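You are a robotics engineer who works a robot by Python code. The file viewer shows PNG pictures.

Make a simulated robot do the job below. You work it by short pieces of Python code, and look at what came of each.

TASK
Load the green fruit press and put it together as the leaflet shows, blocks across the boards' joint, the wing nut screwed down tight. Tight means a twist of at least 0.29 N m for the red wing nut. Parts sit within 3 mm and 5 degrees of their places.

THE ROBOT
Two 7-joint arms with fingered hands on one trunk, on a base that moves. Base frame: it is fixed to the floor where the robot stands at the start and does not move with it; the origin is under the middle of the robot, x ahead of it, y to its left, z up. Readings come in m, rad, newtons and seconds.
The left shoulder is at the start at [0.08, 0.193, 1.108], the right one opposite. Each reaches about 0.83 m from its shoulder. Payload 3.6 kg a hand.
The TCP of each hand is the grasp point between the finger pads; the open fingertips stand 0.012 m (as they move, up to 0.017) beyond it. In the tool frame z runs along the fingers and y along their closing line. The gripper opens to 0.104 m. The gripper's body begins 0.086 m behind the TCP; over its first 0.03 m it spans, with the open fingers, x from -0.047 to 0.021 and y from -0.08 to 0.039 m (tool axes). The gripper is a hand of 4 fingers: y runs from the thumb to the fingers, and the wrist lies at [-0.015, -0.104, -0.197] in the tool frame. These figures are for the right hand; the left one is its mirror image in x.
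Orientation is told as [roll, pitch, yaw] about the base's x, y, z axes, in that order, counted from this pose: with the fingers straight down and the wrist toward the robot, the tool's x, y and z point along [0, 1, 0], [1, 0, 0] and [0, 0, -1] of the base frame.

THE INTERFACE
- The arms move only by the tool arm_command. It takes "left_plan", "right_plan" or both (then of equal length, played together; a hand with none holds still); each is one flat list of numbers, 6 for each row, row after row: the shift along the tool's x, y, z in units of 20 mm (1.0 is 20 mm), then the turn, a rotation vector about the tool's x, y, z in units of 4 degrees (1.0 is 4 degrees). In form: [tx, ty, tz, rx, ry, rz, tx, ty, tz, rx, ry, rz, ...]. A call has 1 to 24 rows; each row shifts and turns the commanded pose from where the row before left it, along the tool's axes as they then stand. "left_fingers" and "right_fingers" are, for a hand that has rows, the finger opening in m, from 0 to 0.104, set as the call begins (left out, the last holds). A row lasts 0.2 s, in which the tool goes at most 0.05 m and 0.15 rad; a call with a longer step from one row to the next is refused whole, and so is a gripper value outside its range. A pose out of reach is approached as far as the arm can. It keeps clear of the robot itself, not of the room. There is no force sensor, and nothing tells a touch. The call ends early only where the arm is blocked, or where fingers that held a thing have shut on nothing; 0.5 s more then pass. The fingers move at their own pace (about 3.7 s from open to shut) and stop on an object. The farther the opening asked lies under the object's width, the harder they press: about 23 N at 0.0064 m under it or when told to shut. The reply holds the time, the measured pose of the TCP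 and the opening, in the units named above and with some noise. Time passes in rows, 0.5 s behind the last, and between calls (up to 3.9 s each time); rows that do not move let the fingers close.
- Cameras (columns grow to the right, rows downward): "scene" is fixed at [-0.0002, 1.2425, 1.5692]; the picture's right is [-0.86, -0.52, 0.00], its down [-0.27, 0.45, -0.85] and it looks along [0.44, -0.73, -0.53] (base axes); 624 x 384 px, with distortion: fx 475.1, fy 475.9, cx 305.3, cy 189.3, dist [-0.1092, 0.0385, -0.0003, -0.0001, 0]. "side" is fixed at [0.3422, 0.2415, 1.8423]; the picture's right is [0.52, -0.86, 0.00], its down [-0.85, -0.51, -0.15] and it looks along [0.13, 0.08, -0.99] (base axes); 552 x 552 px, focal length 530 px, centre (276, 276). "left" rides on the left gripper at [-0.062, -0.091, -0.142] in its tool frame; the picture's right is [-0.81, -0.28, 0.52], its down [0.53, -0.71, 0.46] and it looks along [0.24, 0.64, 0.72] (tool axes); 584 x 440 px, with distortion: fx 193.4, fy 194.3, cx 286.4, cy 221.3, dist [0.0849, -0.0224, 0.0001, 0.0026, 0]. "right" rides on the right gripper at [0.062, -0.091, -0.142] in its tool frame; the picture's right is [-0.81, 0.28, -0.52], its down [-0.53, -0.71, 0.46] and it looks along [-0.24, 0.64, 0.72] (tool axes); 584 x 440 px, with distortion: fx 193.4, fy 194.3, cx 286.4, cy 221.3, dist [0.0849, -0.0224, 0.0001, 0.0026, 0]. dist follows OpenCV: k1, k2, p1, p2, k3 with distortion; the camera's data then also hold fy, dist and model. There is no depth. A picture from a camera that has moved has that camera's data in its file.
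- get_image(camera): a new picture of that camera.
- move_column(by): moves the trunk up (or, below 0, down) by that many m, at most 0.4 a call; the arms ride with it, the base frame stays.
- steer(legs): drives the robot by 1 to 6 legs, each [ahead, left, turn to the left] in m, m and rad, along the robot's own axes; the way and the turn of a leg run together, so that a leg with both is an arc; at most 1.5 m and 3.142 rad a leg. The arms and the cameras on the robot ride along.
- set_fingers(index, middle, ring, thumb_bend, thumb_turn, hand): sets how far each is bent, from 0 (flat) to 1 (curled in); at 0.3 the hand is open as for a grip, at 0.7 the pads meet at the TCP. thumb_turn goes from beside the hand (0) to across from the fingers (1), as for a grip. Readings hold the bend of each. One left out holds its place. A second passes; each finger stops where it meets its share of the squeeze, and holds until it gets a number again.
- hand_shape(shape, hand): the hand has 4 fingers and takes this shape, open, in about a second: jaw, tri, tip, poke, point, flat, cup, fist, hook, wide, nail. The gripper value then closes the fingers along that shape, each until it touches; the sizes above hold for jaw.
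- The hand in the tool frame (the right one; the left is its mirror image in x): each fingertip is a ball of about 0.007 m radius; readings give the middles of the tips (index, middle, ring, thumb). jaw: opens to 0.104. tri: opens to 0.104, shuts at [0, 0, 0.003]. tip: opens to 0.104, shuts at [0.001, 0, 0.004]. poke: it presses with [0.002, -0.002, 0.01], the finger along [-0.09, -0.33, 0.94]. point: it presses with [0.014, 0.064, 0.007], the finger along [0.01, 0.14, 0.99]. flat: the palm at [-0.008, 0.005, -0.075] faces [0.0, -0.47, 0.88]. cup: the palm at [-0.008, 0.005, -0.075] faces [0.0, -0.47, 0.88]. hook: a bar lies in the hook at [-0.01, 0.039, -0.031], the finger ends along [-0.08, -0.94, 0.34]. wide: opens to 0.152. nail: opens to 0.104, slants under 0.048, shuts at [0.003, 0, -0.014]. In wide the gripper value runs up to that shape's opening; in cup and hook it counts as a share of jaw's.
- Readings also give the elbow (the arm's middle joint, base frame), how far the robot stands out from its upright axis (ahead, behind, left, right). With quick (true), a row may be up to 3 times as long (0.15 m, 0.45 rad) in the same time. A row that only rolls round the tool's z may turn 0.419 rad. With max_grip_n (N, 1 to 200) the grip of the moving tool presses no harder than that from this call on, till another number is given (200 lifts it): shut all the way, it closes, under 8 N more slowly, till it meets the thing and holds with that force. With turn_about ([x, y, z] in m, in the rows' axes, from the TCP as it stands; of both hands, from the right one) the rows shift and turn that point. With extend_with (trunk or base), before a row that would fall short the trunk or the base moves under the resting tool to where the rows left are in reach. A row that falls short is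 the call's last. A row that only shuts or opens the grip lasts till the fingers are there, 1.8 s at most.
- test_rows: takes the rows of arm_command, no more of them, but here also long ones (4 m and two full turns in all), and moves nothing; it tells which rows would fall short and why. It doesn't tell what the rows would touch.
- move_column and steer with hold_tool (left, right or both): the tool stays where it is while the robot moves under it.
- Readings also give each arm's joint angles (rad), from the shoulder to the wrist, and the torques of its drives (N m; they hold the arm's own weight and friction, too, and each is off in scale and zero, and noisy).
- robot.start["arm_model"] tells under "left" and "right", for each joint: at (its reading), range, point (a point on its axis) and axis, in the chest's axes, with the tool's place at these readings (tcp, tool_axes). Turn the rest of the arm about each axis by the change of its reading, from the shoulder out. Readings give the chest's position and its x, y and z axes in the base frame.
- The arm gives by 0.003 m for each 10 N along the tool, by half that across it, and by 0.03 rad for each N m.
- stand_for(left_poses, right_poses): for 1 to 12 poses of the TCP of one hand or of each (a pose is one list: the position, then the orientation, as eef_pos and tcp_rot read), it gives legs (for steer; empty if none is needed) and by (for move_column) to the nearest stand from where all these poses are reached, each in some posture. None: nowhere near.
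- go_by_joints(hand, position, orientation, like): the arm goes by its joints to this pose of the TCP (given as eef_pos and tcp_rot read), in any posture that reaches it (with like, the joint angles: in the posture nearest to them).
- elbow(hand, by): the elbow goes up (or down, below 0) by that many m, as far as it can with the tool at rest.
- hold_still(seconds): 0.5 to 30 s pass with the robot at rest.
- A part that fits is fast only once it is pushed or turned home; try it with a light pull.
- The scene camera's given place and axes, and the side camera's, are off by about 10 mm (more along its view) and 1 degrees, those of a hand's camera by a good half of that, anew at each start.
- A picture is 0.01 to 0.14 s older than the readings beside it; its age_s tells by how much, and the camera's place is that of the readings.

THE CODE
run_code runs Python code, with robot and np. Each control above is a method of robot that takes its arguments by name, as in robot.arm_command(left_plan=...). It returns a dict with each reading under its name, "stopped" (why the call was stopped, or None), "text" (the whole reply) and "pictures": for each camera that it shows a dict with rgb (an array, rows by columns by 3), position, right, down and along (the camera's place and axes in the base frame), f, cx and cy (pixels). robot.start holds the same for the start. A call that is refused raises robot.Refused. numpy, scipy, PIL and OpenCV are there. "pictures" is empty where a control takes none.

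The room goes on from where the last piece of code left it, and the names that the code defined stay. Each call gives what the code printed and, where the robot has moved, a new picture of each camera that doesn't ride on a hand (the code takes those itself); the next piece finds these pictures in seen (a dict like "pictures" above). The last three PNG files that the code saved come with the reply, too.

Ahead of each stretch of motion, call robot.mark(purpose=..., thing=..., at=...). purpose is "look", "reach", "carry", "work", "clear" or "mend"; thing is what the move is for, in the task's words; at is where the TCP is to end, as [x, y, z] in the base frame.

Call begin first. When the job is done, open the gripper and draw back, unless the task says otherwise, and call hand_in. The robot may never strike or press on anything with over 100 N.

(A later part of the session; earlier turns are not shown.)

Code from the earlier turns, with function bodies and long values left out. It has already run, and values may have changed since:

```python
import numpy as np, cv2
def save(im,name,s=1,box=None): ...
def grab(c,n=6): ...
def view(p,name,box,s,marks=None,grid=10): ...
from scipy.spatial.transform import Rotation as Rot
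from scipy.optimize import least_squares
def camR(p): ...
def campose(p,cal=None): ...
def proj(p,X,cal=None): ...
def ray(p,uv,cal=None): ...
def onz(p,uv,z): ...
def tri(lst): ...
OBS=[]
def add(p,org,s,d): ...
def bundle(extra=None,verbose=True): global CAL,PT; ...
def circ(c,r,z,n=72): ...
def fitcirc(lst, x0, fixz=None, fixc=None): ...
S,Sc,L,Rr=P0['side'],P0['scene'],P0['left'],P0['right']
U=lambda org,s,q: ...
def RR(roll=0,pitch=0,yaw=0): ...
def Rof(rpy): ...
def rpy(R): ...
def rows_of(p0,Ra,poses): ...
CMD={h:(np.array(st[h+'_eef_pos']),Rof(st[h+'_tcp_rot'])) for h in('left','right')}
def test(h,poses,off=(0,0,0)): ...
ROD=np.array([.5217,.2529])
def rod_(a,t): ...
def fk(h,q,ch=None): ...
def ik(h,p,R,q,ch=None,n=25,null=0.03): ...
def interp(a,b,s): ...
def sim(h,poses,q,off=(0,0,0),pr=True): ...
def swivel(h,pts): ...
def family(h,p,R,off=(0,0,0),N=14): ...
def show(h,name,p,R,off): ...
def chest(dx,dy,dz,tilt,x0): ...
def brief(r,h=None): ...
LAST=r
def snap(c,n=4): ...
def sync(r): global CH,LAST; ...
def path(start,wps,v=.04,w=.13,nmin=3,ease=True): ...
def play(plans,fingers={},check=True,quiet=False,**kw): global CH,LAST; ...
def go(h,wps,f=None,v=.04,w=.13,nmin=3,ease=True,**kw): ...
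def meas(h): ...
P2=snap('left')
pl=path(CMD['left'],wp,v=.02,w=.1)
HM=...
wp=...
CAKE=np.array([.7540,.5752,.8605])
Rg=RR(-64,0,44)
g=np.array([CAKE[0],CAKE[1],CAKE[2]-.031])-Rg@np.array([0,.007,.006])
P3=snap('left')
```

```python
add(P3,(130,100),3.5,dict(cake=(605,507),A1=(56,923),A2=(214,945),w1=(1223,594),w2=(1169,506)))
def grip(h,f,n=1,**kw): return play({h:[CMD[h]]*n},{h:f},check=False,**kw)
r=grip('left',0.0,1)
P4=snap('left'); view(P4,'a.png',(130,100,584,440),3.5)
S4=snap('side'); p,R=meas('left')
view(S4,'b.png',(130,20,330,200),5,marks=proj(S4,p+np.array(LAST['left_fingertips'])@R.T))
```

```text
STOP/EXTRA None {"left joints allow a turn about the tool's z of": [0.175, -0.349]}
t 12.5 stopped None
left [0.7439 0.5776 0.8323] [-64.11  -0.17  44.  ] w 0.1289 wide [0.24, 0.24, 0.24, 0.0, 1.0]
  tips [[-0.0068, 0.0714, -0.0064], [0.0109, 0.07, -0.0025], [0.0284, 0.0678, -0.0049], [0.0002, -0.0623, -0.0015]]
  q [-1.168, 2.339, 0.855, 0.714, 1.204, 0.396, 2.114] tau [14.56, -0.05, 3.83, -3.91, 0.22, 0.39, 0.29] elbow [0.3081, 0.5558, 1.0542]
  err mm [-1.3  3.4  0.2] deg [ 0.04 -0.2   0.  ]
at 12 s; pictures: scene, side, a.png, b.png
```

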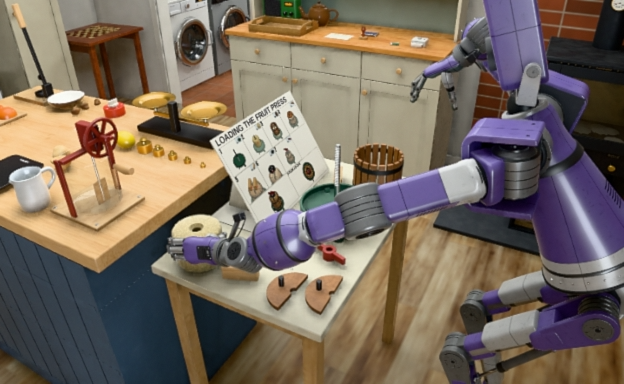

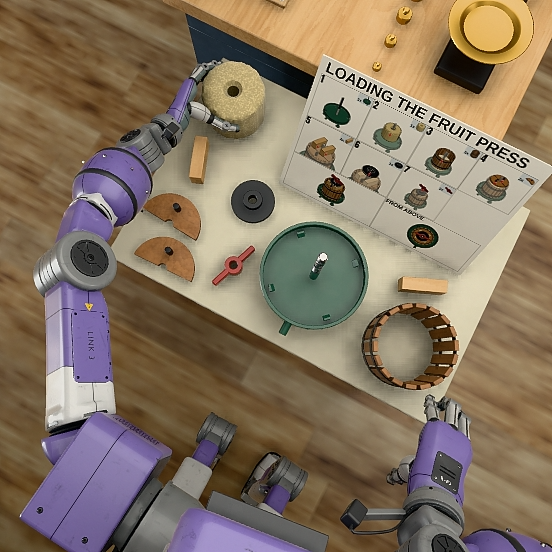

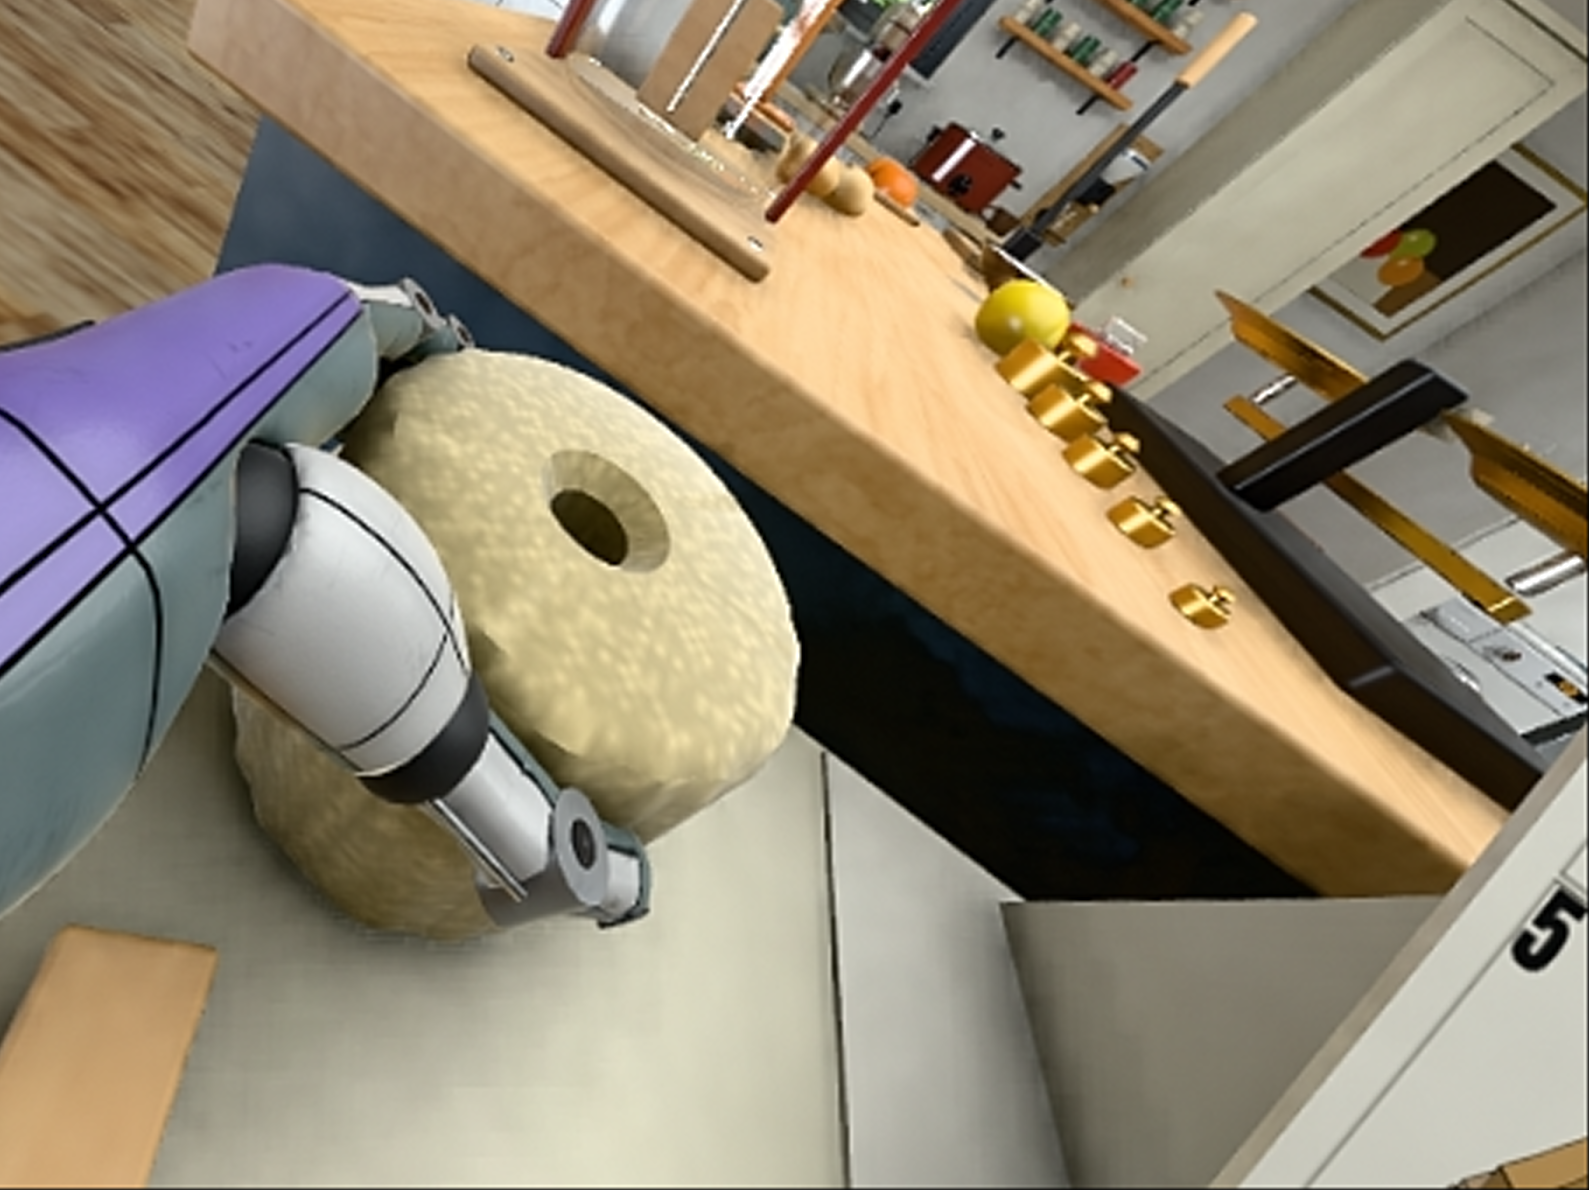

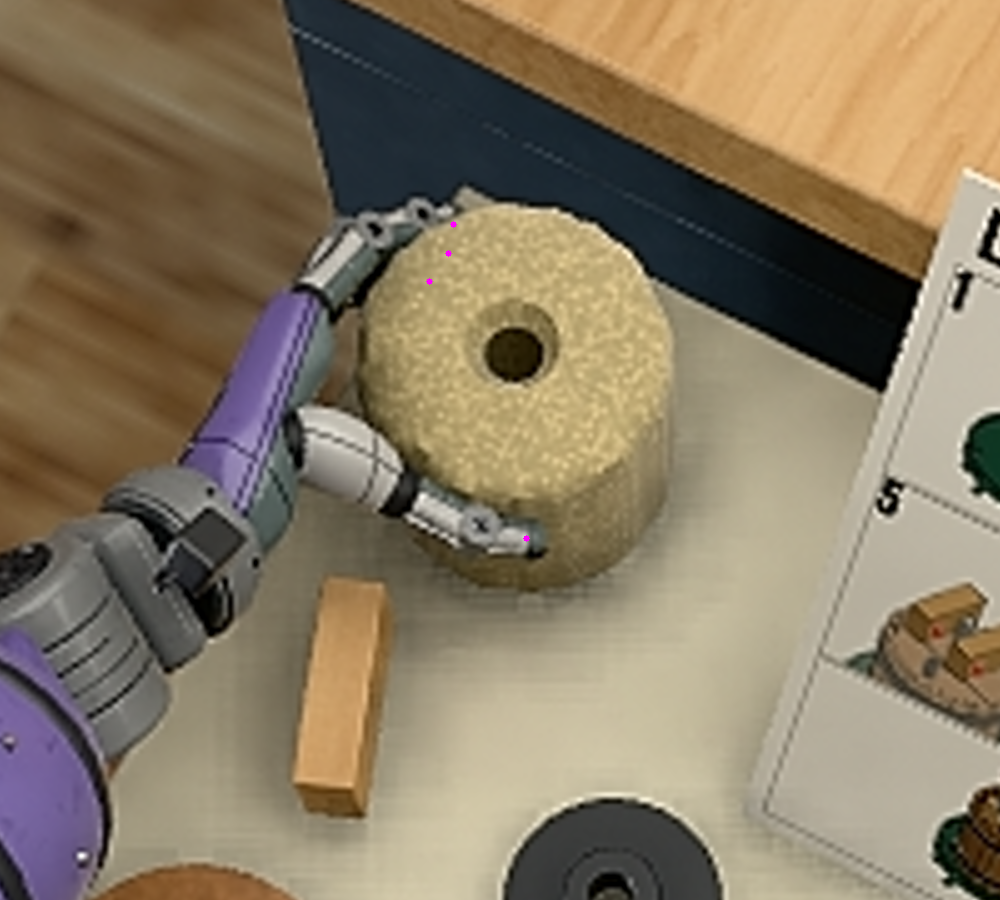

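```python
robot.start["left joints allow a turn about the tool's z of"]=None; robot.start["right joints allow a turn about the tool's z of"]=None
G4=meas('left')
robot.mark(purpose='carry',thing='fruit cake',at=[0.518,0.258,0.887])
r=go('left',[(g+[-.008,0,.04],Rg)],v=.012)
P5=snap('left'); view(P5,'a.png',(130,100,584,440),3.5)
def flow(pa,pb,pts,win=15):
    a=cv2.cvtColor(pa['rgb'],cv2.COLOR_RGB2GRAY); b=cv2.cvtColor(pb['rgb'],cv2.COLOR_RGB2GRAY)
    def hp(x): x=x.astype(np.float32); m=cv2.GaussianBlur(x,(0,0),5); return np.clip(128+(x-m)/(m+20)*400,0,255).astype(np.uint8)
    pts=np.float32(pts).reshape(-1,1,2)
    o,s,e=cv2.calcOpticalFlowPyrLK(hp(a),hp(b),pts,None,winSize=(win,win),maxLevel=2)
    return (o-pts).reshape(-1,2)
cp=[U((130,100),3.5,q) for q in [(607,510),(480,420),(560,650),(700,690),(640,740),(520,540),(730,580),(400,880),(300,820)]]
print(flow(P4,P5,cp))
```

```text
t 14.8 stopped None
left [0.7368 0.5747 0.8712] [-63.88   0.17  44.06] w 0.1266 wide [0.25, 0.25, 0.24, 0.0, 1.0]
  tips [[-0.0037, 0.07, -0.0064], [0.0125, 0.0689, -0.002], [0.029, 0.0679, -0.0035], [0.002, -0.0632, -0.0009]]
  q [-1.019, 2.222, 0.869, 0.937, 1.203, 0.279, 2.023] tau [22.03, -0.14, 9.64, -5.38, 1.12, 2.21, 0.5] elbow [0.2875, 0.5798, 1.0861]
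  err mm [-0.4  0.5 -0.9] deg [-0.04  0.2   0.06]
[[ -1.8519   4.4272]
 [  4.1585   1.7147]
 [  3.5316   0.8821]
 [-11.4099   9.2198]
 [  1.4446   2.0169]
 [  2.7305   1.5387]
 [ -5.3627   9.2475]
 [ -7.0953   2.3591]
 [-12.3338   6.1032]]
at 15 s; pictures: scene, side, a.png
```

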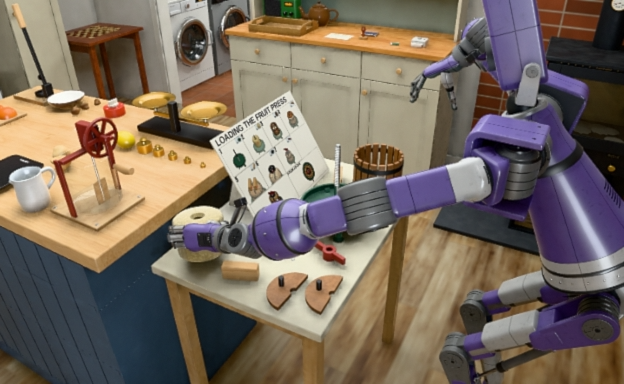

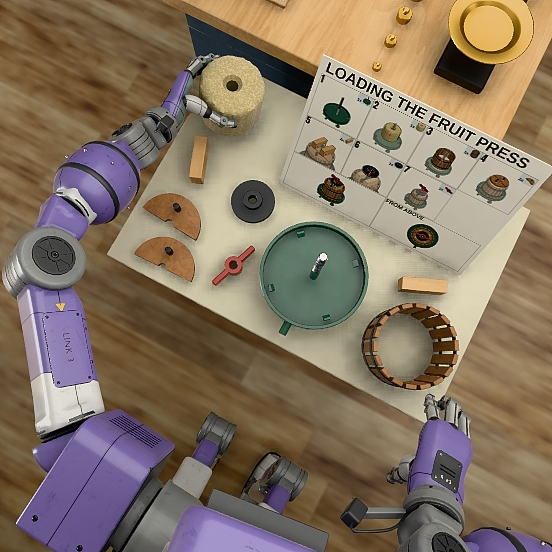

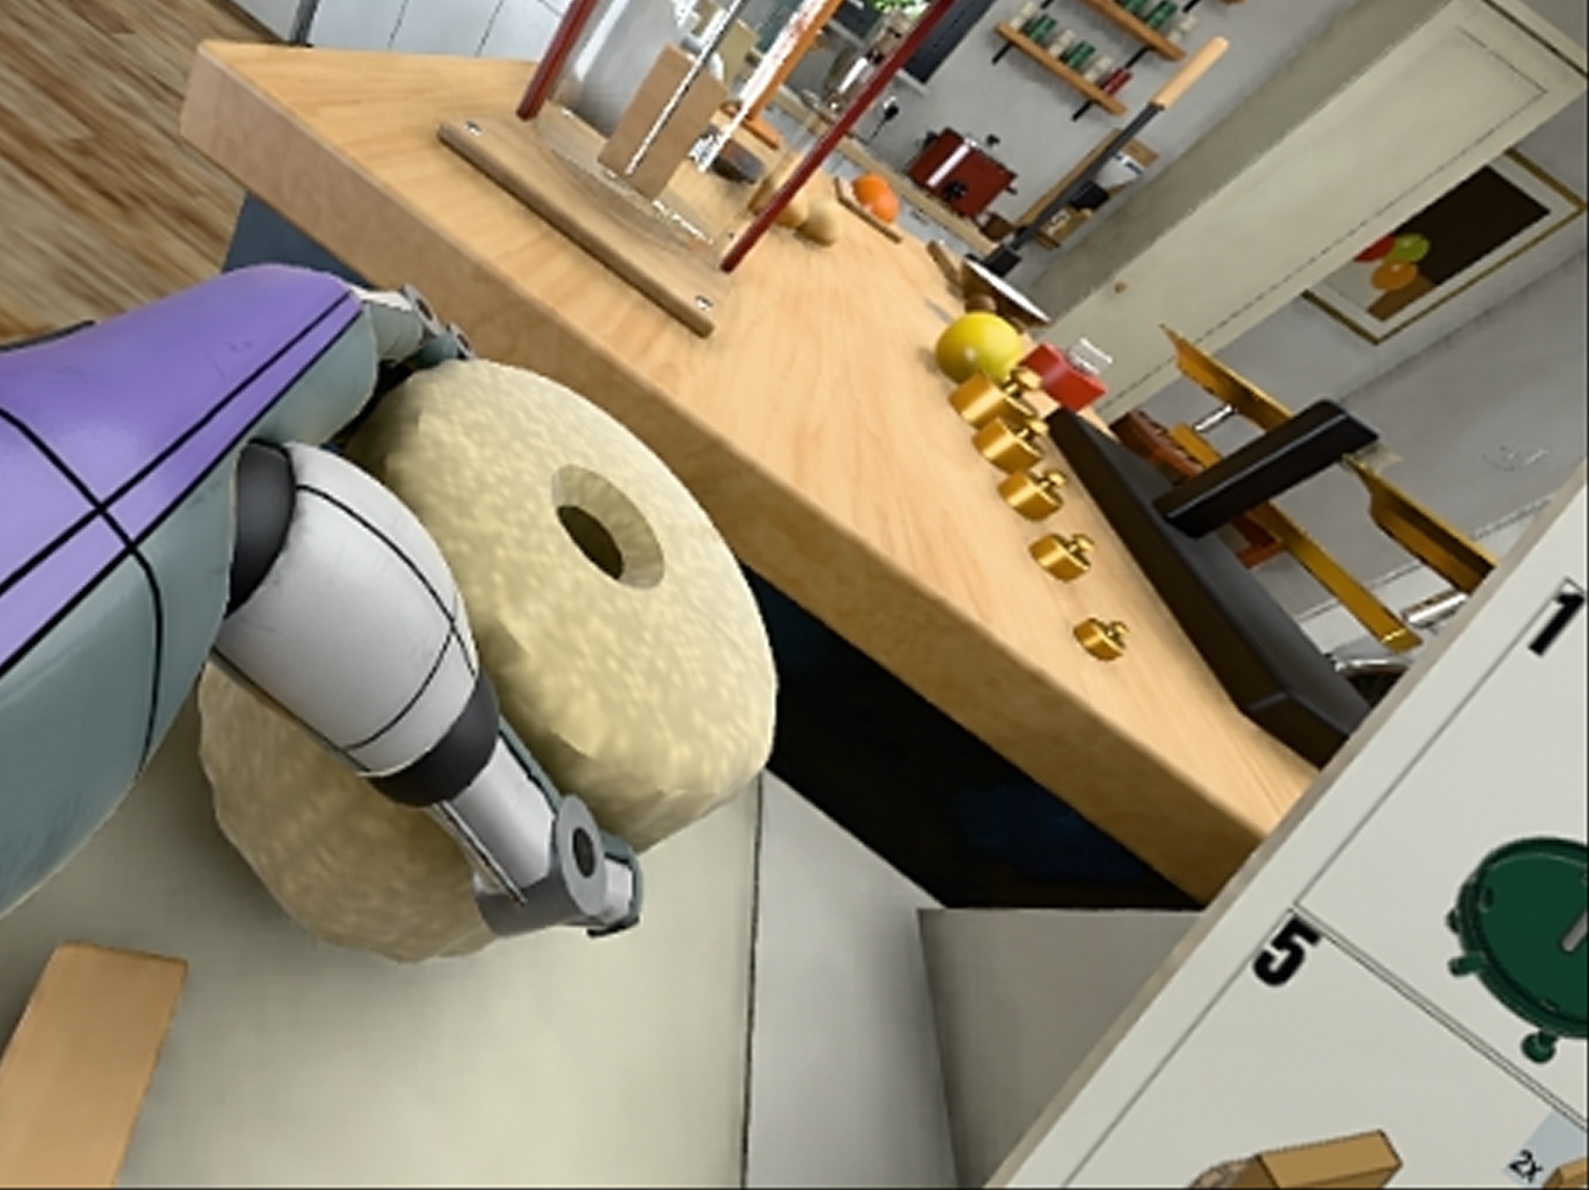

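```python
bundle(verbose=False); print(PT['cake'],PT['rodtop'],PT['tFL'],PT['A1'])
print([ (k,np.round(proj(p,PT[k])-uv,1)) for p,k,uv in OBS if p is P3])
S5=snap('side'); R5=snap('right'); C5=snap('scene')
view(S5,'a.png',(170,30,290,160),8)
view(R5,'b.png',(0,0,140,100),8)
view(C5,'c.png',(150,190,250,290),8)
```

```text
scene [ 0.0014  0.0025 -0.0055  0.0045 -0.0201  0.008 ]
side [ 0.0014 -0.0012  0.0054 -0.0022  0.0127 -0.0069]
left [ 0.0015 -0.0077  0.0004  0.0038  0.0066 -0.0005]
right [ 0.0015  0.0015  0.0019 -0.0001 -0.0023 -0.0015]
[0.754  0.5742 0.8599] [0.5252 0.25   1.0091] [0.8509 0.6671 0.7541] [0.6523 0.6077 0.7973]
[('cake', array([-0. , -0.1])), ('A1', array([0.2, 0.4])), ('A2', array([-0.1, -0.1])), ('w1', array([-0. , -0.5])), ('w2', array([-0.1, -0.8]))]
at 15 s; pictures: a.png, b.png, c.png
```

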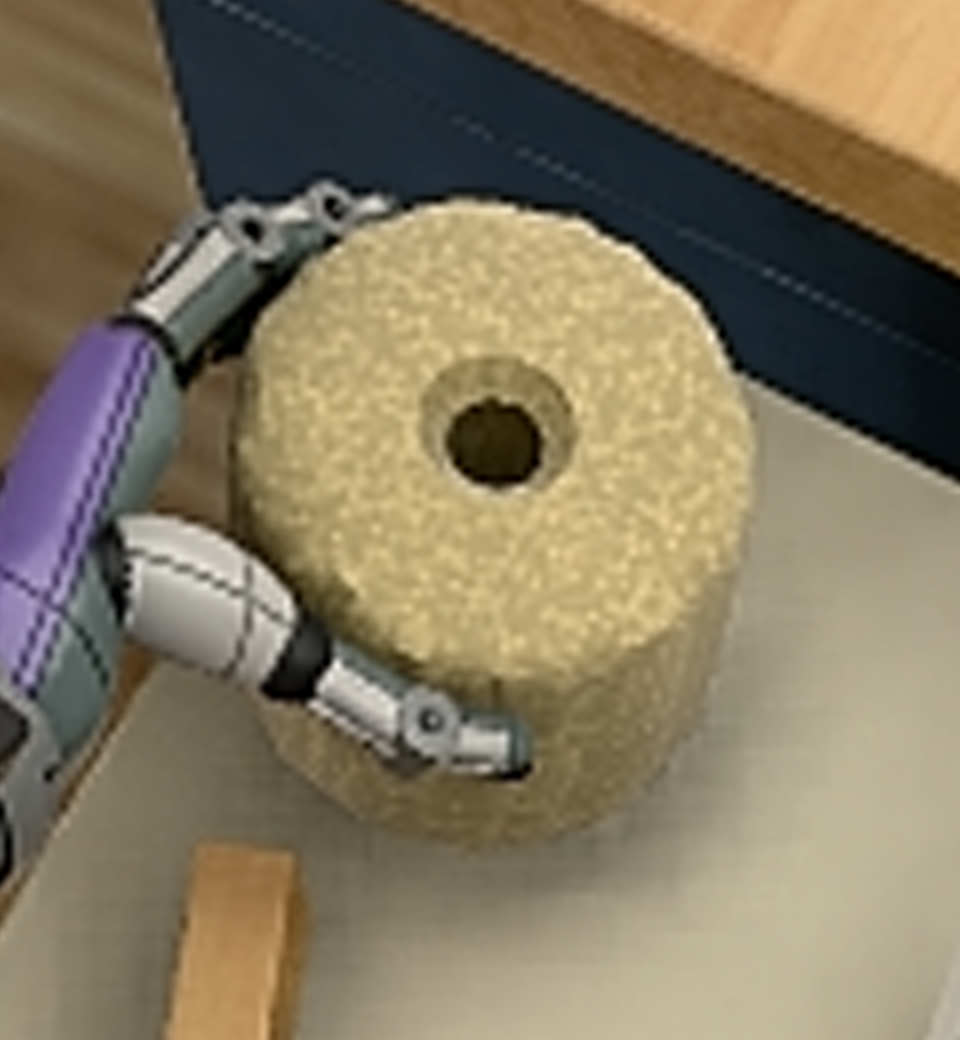

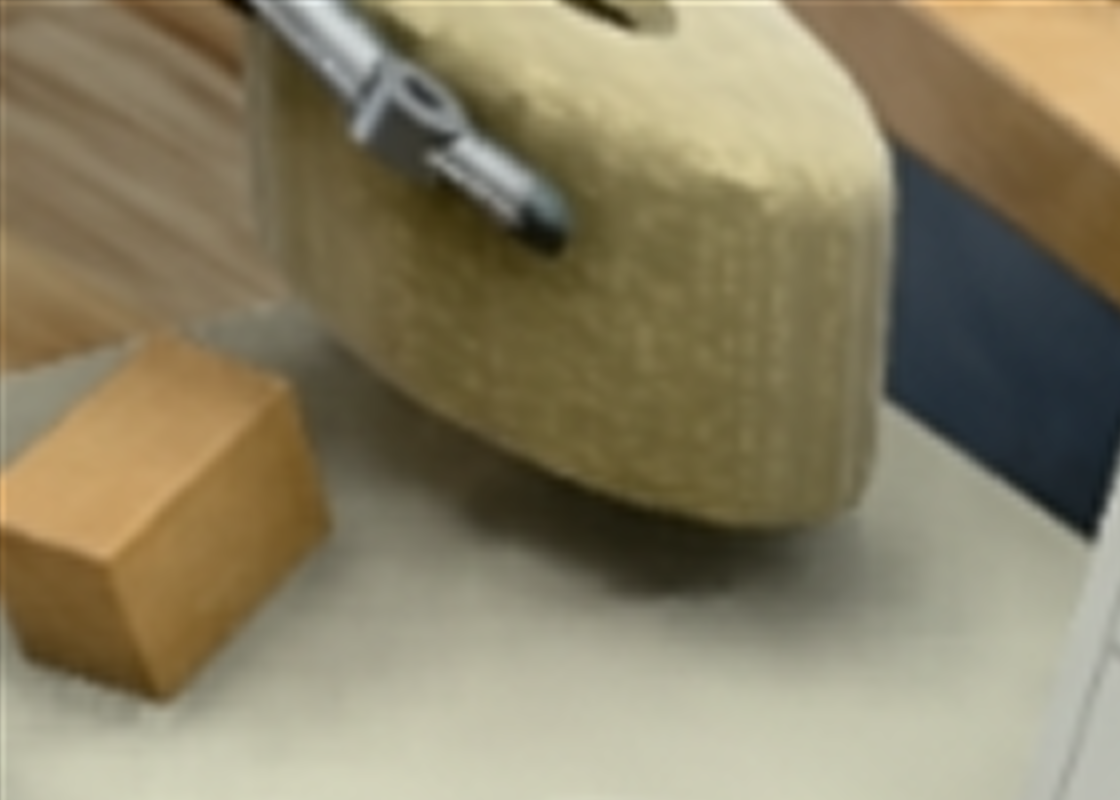

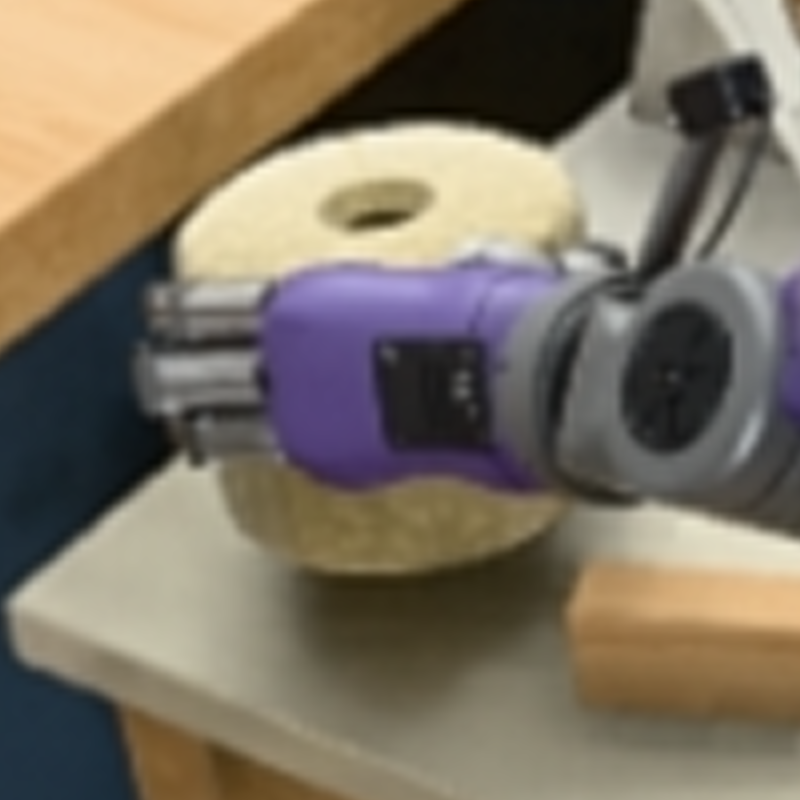

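```python
from scipy.spatial import ConvexHull
def body(prof,c,rv,n=90):
    X=np.concatenate([circ((0,0),r,z,n) for r,z in prof]); return X@Rot.from_rotvec([rv[0],rv[1],0]).as_matrix().T+c
def silres(X,lst):
    r=[]
    for p,org,s,pts in lst:
        H=ConvexHull(proj(p,X)); Q=np.array(org)+np.array(pts)/s
        r.append((Q@H.equations[:,:2].T+H.equations[:,2]).max(1))
    return np.concatenate(r)
def cprof(R,H,c): return [(R-c,0),(R,-c),(R,-H+c),(R-c,-H)]
l0=[(S,(100,40),5,[(508,250),(668,102),(822,245),(555,145),(785,150),(680,489),(570,440),(790,435),(824,320),(520,340)]),(Sc,(140,130),5,[(157,505),(300,421),(407,475),(200,447),(290,708),(400,668),(200,675),(168,590),(417,570)]),(Rr,(0,0),4,[(400,309),(300,290),(220,238),(462,285),(461,200),(165,130),(430,85)]),(P4,(130,100),3.5,[(480,350),(600,382),(720,485),(798,660),(790,725),(700,807),(440,940),(320,895),(240,765)])]
s=least_squares(lambda x:silres(body(cprof(*x),PT['cake'],(0,0)),l0),[.061,.104,.006],x_scale=.01); print(s.x,s.fun.round(1)); CP=cprof(*s.x); CH_=s.x[1]
def fitbody(prof,lst,ctr,x0):
    def f(x):
        r=[silres(body(prof,x[:3],x[3:]),lst)]
        for p,org,s,q in ctr: r.append(2*(proj(p,x[:3])-U(org,s,q)))
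        return np.concatenate(r)
    s=least_squares(f,x0,x_scale=.01); ax=Rot.from_rotvec([*s.x[3:],0]).apply([0,0,1])
    print('top',s.x[:3],'axis',ax,'tilt',np.degrees(np.linalg.norm(s.x[3:])).round(1),'res',s.fun.round(1)); return s.x[:3],ax
l5=[(P5,(130,100),3.5,[(470,359),(580,395),(700,505),(775,690),(760,770),(690,822),(430,960),(290,912),(200,740)]),(S5,(170,30),8,[(480,200),(690,295),(755,460),(720,660),(490,845),(330,795),(238,400)]),(R5,(0,0),8,[(830,50),(893,190),(883,400),(760,528),(550,470),(350,355),(255,150)]),(C5,(150,190),8,[(430,123),(230,180),(580,210),(380,575),(245,530),(520,540)])]
c5,a5=fitbody(CP,l5,[(P5,(130,100),3.5,(606,524)),(S5,(170,30),8,(497,424)),(C5,(150,190),8,(376,205))],[.74,.57,.9,0,0])
p,R=meas('left'); print(R.T@(c5-p),R.T@a5, 'before',G4[1].T@(PT['cake']-G4[0]),G4[1][2])
```

```text
[0.0626 0.0956 0.0037] [-0.8  0.4  0.2 -0.2  1.  -0.5 -1.3 -0.7  0.4  0.4  0.3 -0.4  0.4  0.3  0.7  1.  -0.1  1.2 -0.2  0.5  1.3 -0.2 -0.3  0.6  0.9 -0.6 -0.1  0.5 -0.4  0.1  0.1
  0.2 -0.6 -0.1 -0.8]
top [0.7498 0.5697 0.8925] axis [ 0.1207 -0.095   0.9881] tilt 8.8 res [ 0.1  0.4  0.6 -0.8 -0.2  0.8 -0.2  0.4  0.5  0.2  0.2  0.   1.1 -0.3 -0.4 -0.7 -0.5 -0.   0.7  1.6  1.6  2.   0.3  0.5  0.2  0.2  0.7 -0.3  0.4 -0.1  0.8
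  0.   1.  -0.3  0.9]
[-0.0247  0.0058  0.002 ] [-0.9543  0.0177 -0.2983] before [-0.0289  0.005  -0.0036] [-0.8997  0.003  -0.4366]
at 15 s; pictures: none, as the robot has not moved
```

```python
ROD=PT['rodtop'][:2].copy(); RT=PT['rodtop'][2]
p,R=meas('left'); ct=R.T@(c5-p)
Rp=RR(-73,0,0); top=np.array([*ROD,RT+.102+.018]); pp=top-Rp@ct
print(pp)
wp=[([.67,.53,1.0],RR(-68,0,36)),([.56,.39,pp[2]+.003],RR(-72,0,15)),(pp,Rp)]
t=test('left',wp+[(pp-[0,0,.22],Rp),(pp+[0,.08,-.19],Rp)])['text']; print(t)
assert 'every row' in t
r=go('left',wp,v=.028,w=.08)
P6=snap('left'); S6=snap('side'); R6=snap('right'); C6=snap('scene')
view(P6,'a.png',(130,100,584,440),3.5)
view(R6,'b.png',(70,0,250,130),7)
view(S6,'c.png',(250,180,400,330),7)
```

```text
[0.5194 0.2591 1.106 ]
every row is in reach
left fingertips at the last pose, as now bent (base frame): [[0.589, 0.344, 0.922], [0.588, 0.345, 0.904], [0.587, 0.352, 0.89], [0.456, 0.341, 0.915]]
t 19.2 stopped None
left [0.5192 0.2605 1.1059] [-72.88  -0.06   0.11] w 0.1269 wide [0.24, 0.25, 0.25, 0.0, 1.0]
  tips [[-0.0037, 0.07, -0.0064], [0.0125, 0.0689, -0.002], [0.0297, 0.0686, -0.004], [0.002, -0.0632, -0.0009]]
  q [0.068, 2.128, 0.379, 2.087, 0.93, 0.248, 2.32] tau [14.51, 6.51, 11.08, -4.65, 1.08, 1.96, 0.6] elbow [0.1861, 0.6018, 1.2518]
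  err mm [-0.2  1.4 -0.1] deg [ 0.12 -0.06  0.11]
at 19 s; pictures: scene, side, a.png, b.png, c.png
```

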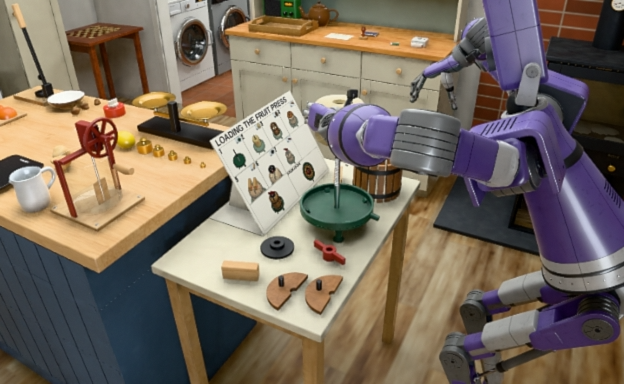

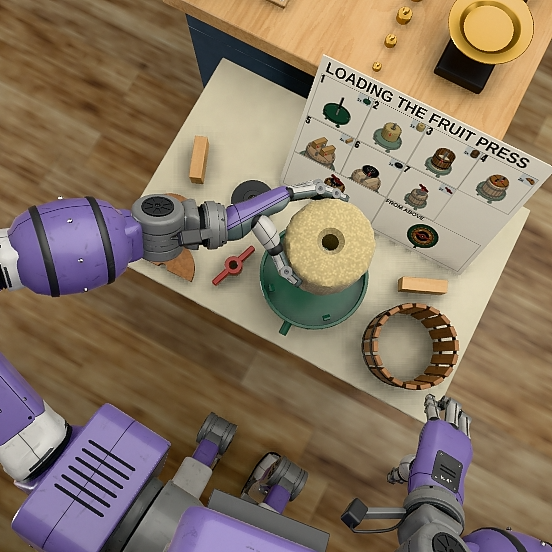

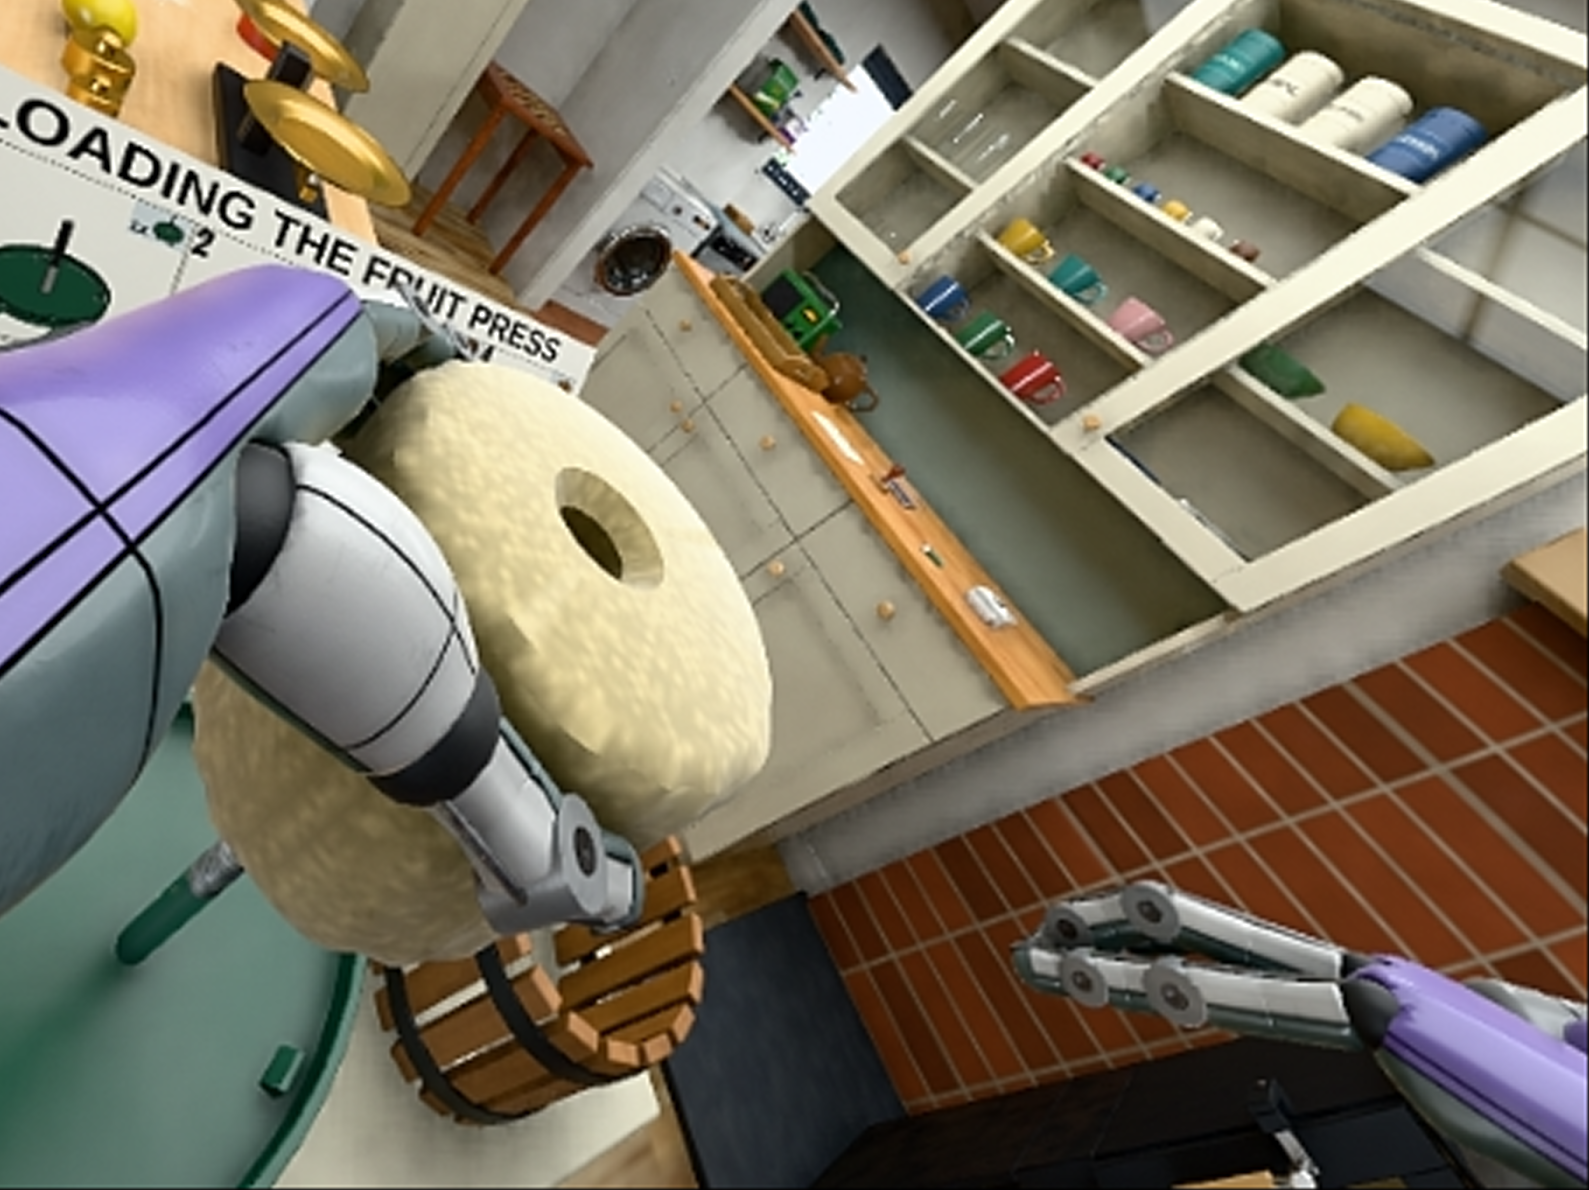

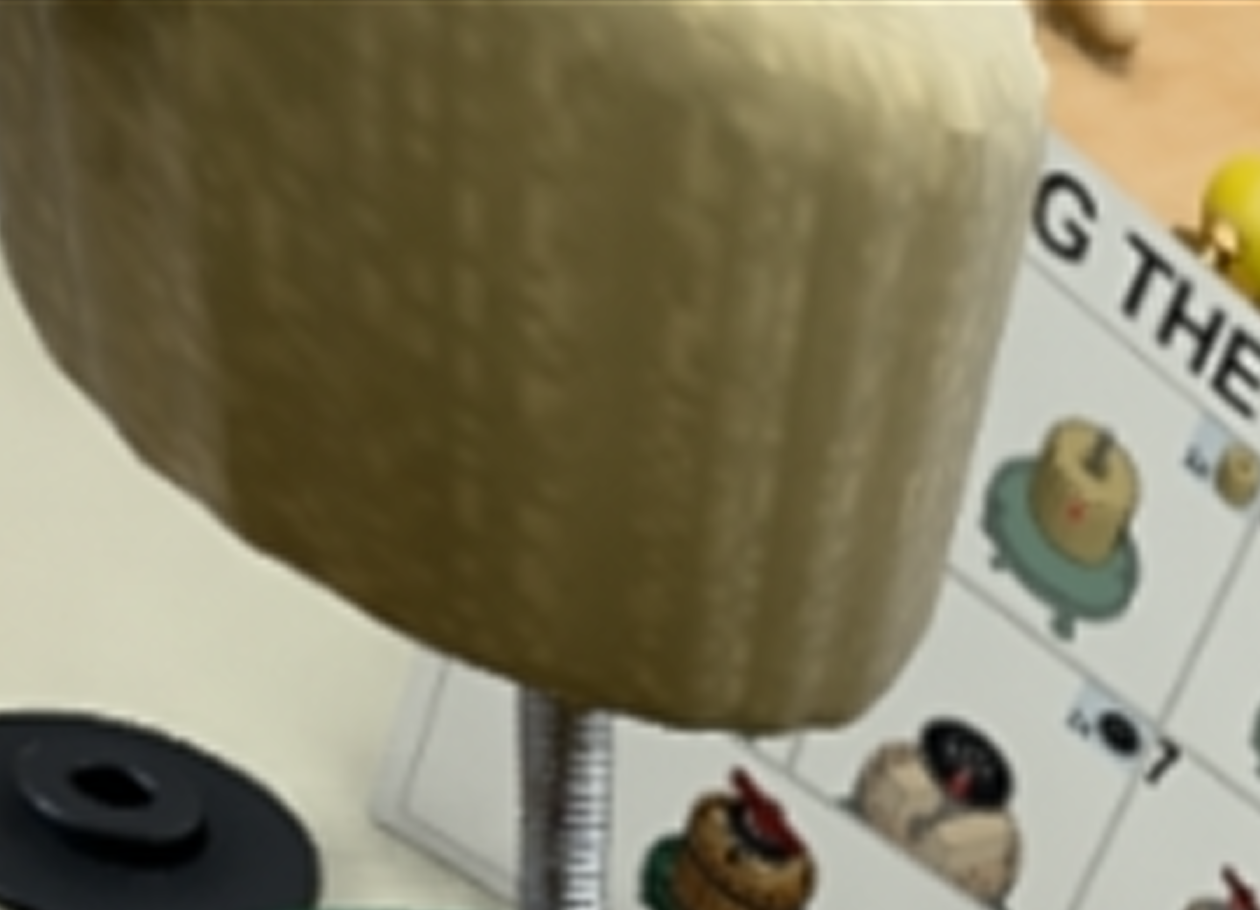

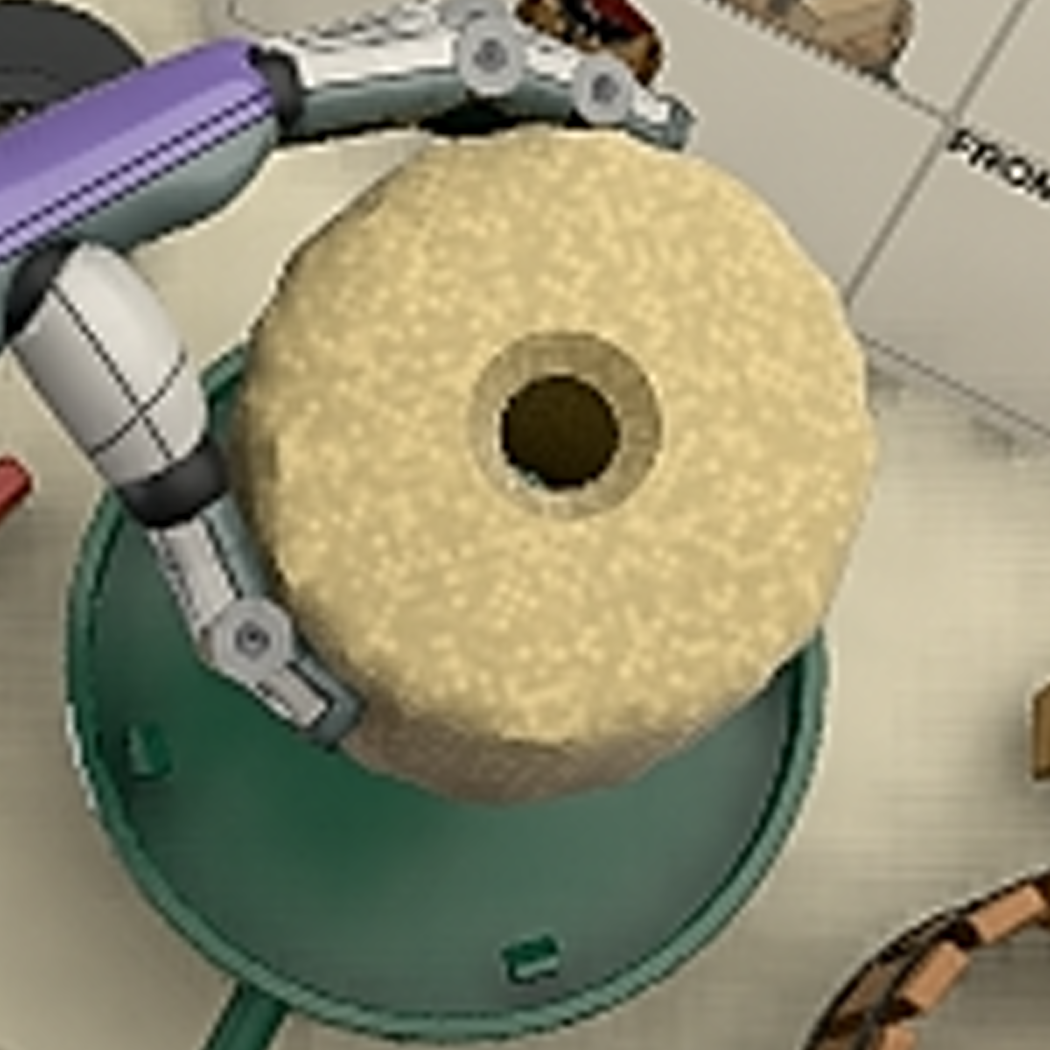

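```python
add(P6,(130,100),3.5,dict(rodbase=(133,948)))
bundle(verbose=False); print(PT['cake'],PT['rodtop'],PT['rodbase'])
print([ (k,np.round(proj(p,PT[k])-uv,1)) for p,k,uv in OBS if p is P6])
l6=[(P6,(130,100),3.5,[(470,362),(580,398),(700,512),(771,690),(758,770),(690,822),(425,963),(285,912),(194,735)]),(S6,(250,180),7,[(560,127),(760,200),(876,440),(838,600),(500,802),(660,758),(300,250)]),(R6,(70,0),7,[(1046,90),(1003,330),(940,590),(860,718),(720,733),(450,660),(250,542),(60,368),(5,240)])]
c6,a6=fitbody(CP,l6,[(P6,(130,100),3.5,(608,526)),(S6,(250,180),7,(567,425))],[.52,.25,1.12,0,0])
print('bottom',c6-a6*.097)
```

```text
scene [ 0.0001  0.0028 -0.0056  0.0041 -0.0185  0.0092]
side [ 0.0002 -0.0005  0.0061 -0.0021  0.0132 -0.0048]
left [ 0.0011 -0.0068  0.0008  0.0045  0.0083  0.0011]
right [ 0.0002  0.002   0.0013 -0.0016 -0.0013 -0.0002]
[0.7536 0.5739 0.8592] [0.5241 0.2503 1.0086] [0.524  0.2501 0.8116]
[('rodbase', array([ 0.1, -0.3]))]
top [0.5227 0.2503 1.1288] axis [ 0.0222 -0.0298  0.9993] tilt 2.1 res [-0.7  0.6  1.2 -1.  -0.9  0.2 -0.9 -1.1 -0.4 -0.6 -0.6 -0.7  0.1  0.1  0.   0.3 -1.2  0.3  0.4  0.3  0.6  1.4  1.1  1.2  1.4 -0.8  0.9  0.2  0.3]
bottom [0.5206 0.2531 1.0319]
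at 19 s; pictures: none, as the robot has not moved
```

```python
ROD=PT['rodtop'][:2].copy(); RT=PT['rodtop'][2]
def align(a,b=(0,0,1)):
    v=np.cross(a,b); return Rot.from_rotvec(v/np.linalg.norm(v)*np.arcsin(np.linalg.norm(v))).as_matrix()
p,R=meas('left'); ct=R.T@(c6-p); Rp=align(a6)@R
def at_top(z): return np.array([*ROD,z])-Rp@ct
r=go('left',[(at_top(1.116),Rp),(at_top(1.10),Rp),(at_top(1.04),Rp)],v=.011)
P7=snap('left'); S7=snap('side')
print(flow(P6,P7,cp))
view(P7,'a.png',(130,100,584,440),3.5)
view(S7,'c.png',(250,180,400,330),7,marks=[proj(S7,[*ROD,1.04]),proj(S7,[*ROD,RT])])
```

```text
t 21.5 stopped None
left [0.5211 0.2594 1.0175] [-74.48  -1.49   0.17] w 0.1262 wide [0.25, 0.25, 0.25, 0.01, 1.0]
  tips [[-0.0037, 0.07, -0.0064], [0.0133, 0.0694, -0.0007], [0.0292, 0.067, -0.0044], [0.002, -0.0632, -0.0009]]
  q [-0.525, 1.934, 0.812, 2.077, 1.002, 0.171, 1.93] tau [14.55, 4.14, 12.68, -0.81, 0.8, 2.85, 0.5] elbow [0.2089, 0.6287, 1.1508]
  err mm [-0.  -0.4  0.8] deg [ 0.1  -0.16  0.04]
[[ 0.206   0.5226]
 [ 0.5866  0.1685]
 [ 0.4881  0.0416]
 [ 0.1634  0.4733]
 [ 0.3549  0.3371]
 [ 0.5135  0.098 ]
 [ 0.1303  1.235 ]
 [-0.2842  0.0329]
 [-0.2291 -0.2015]]
at 22 s; pictures: scene, side, a.png, c.png
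```

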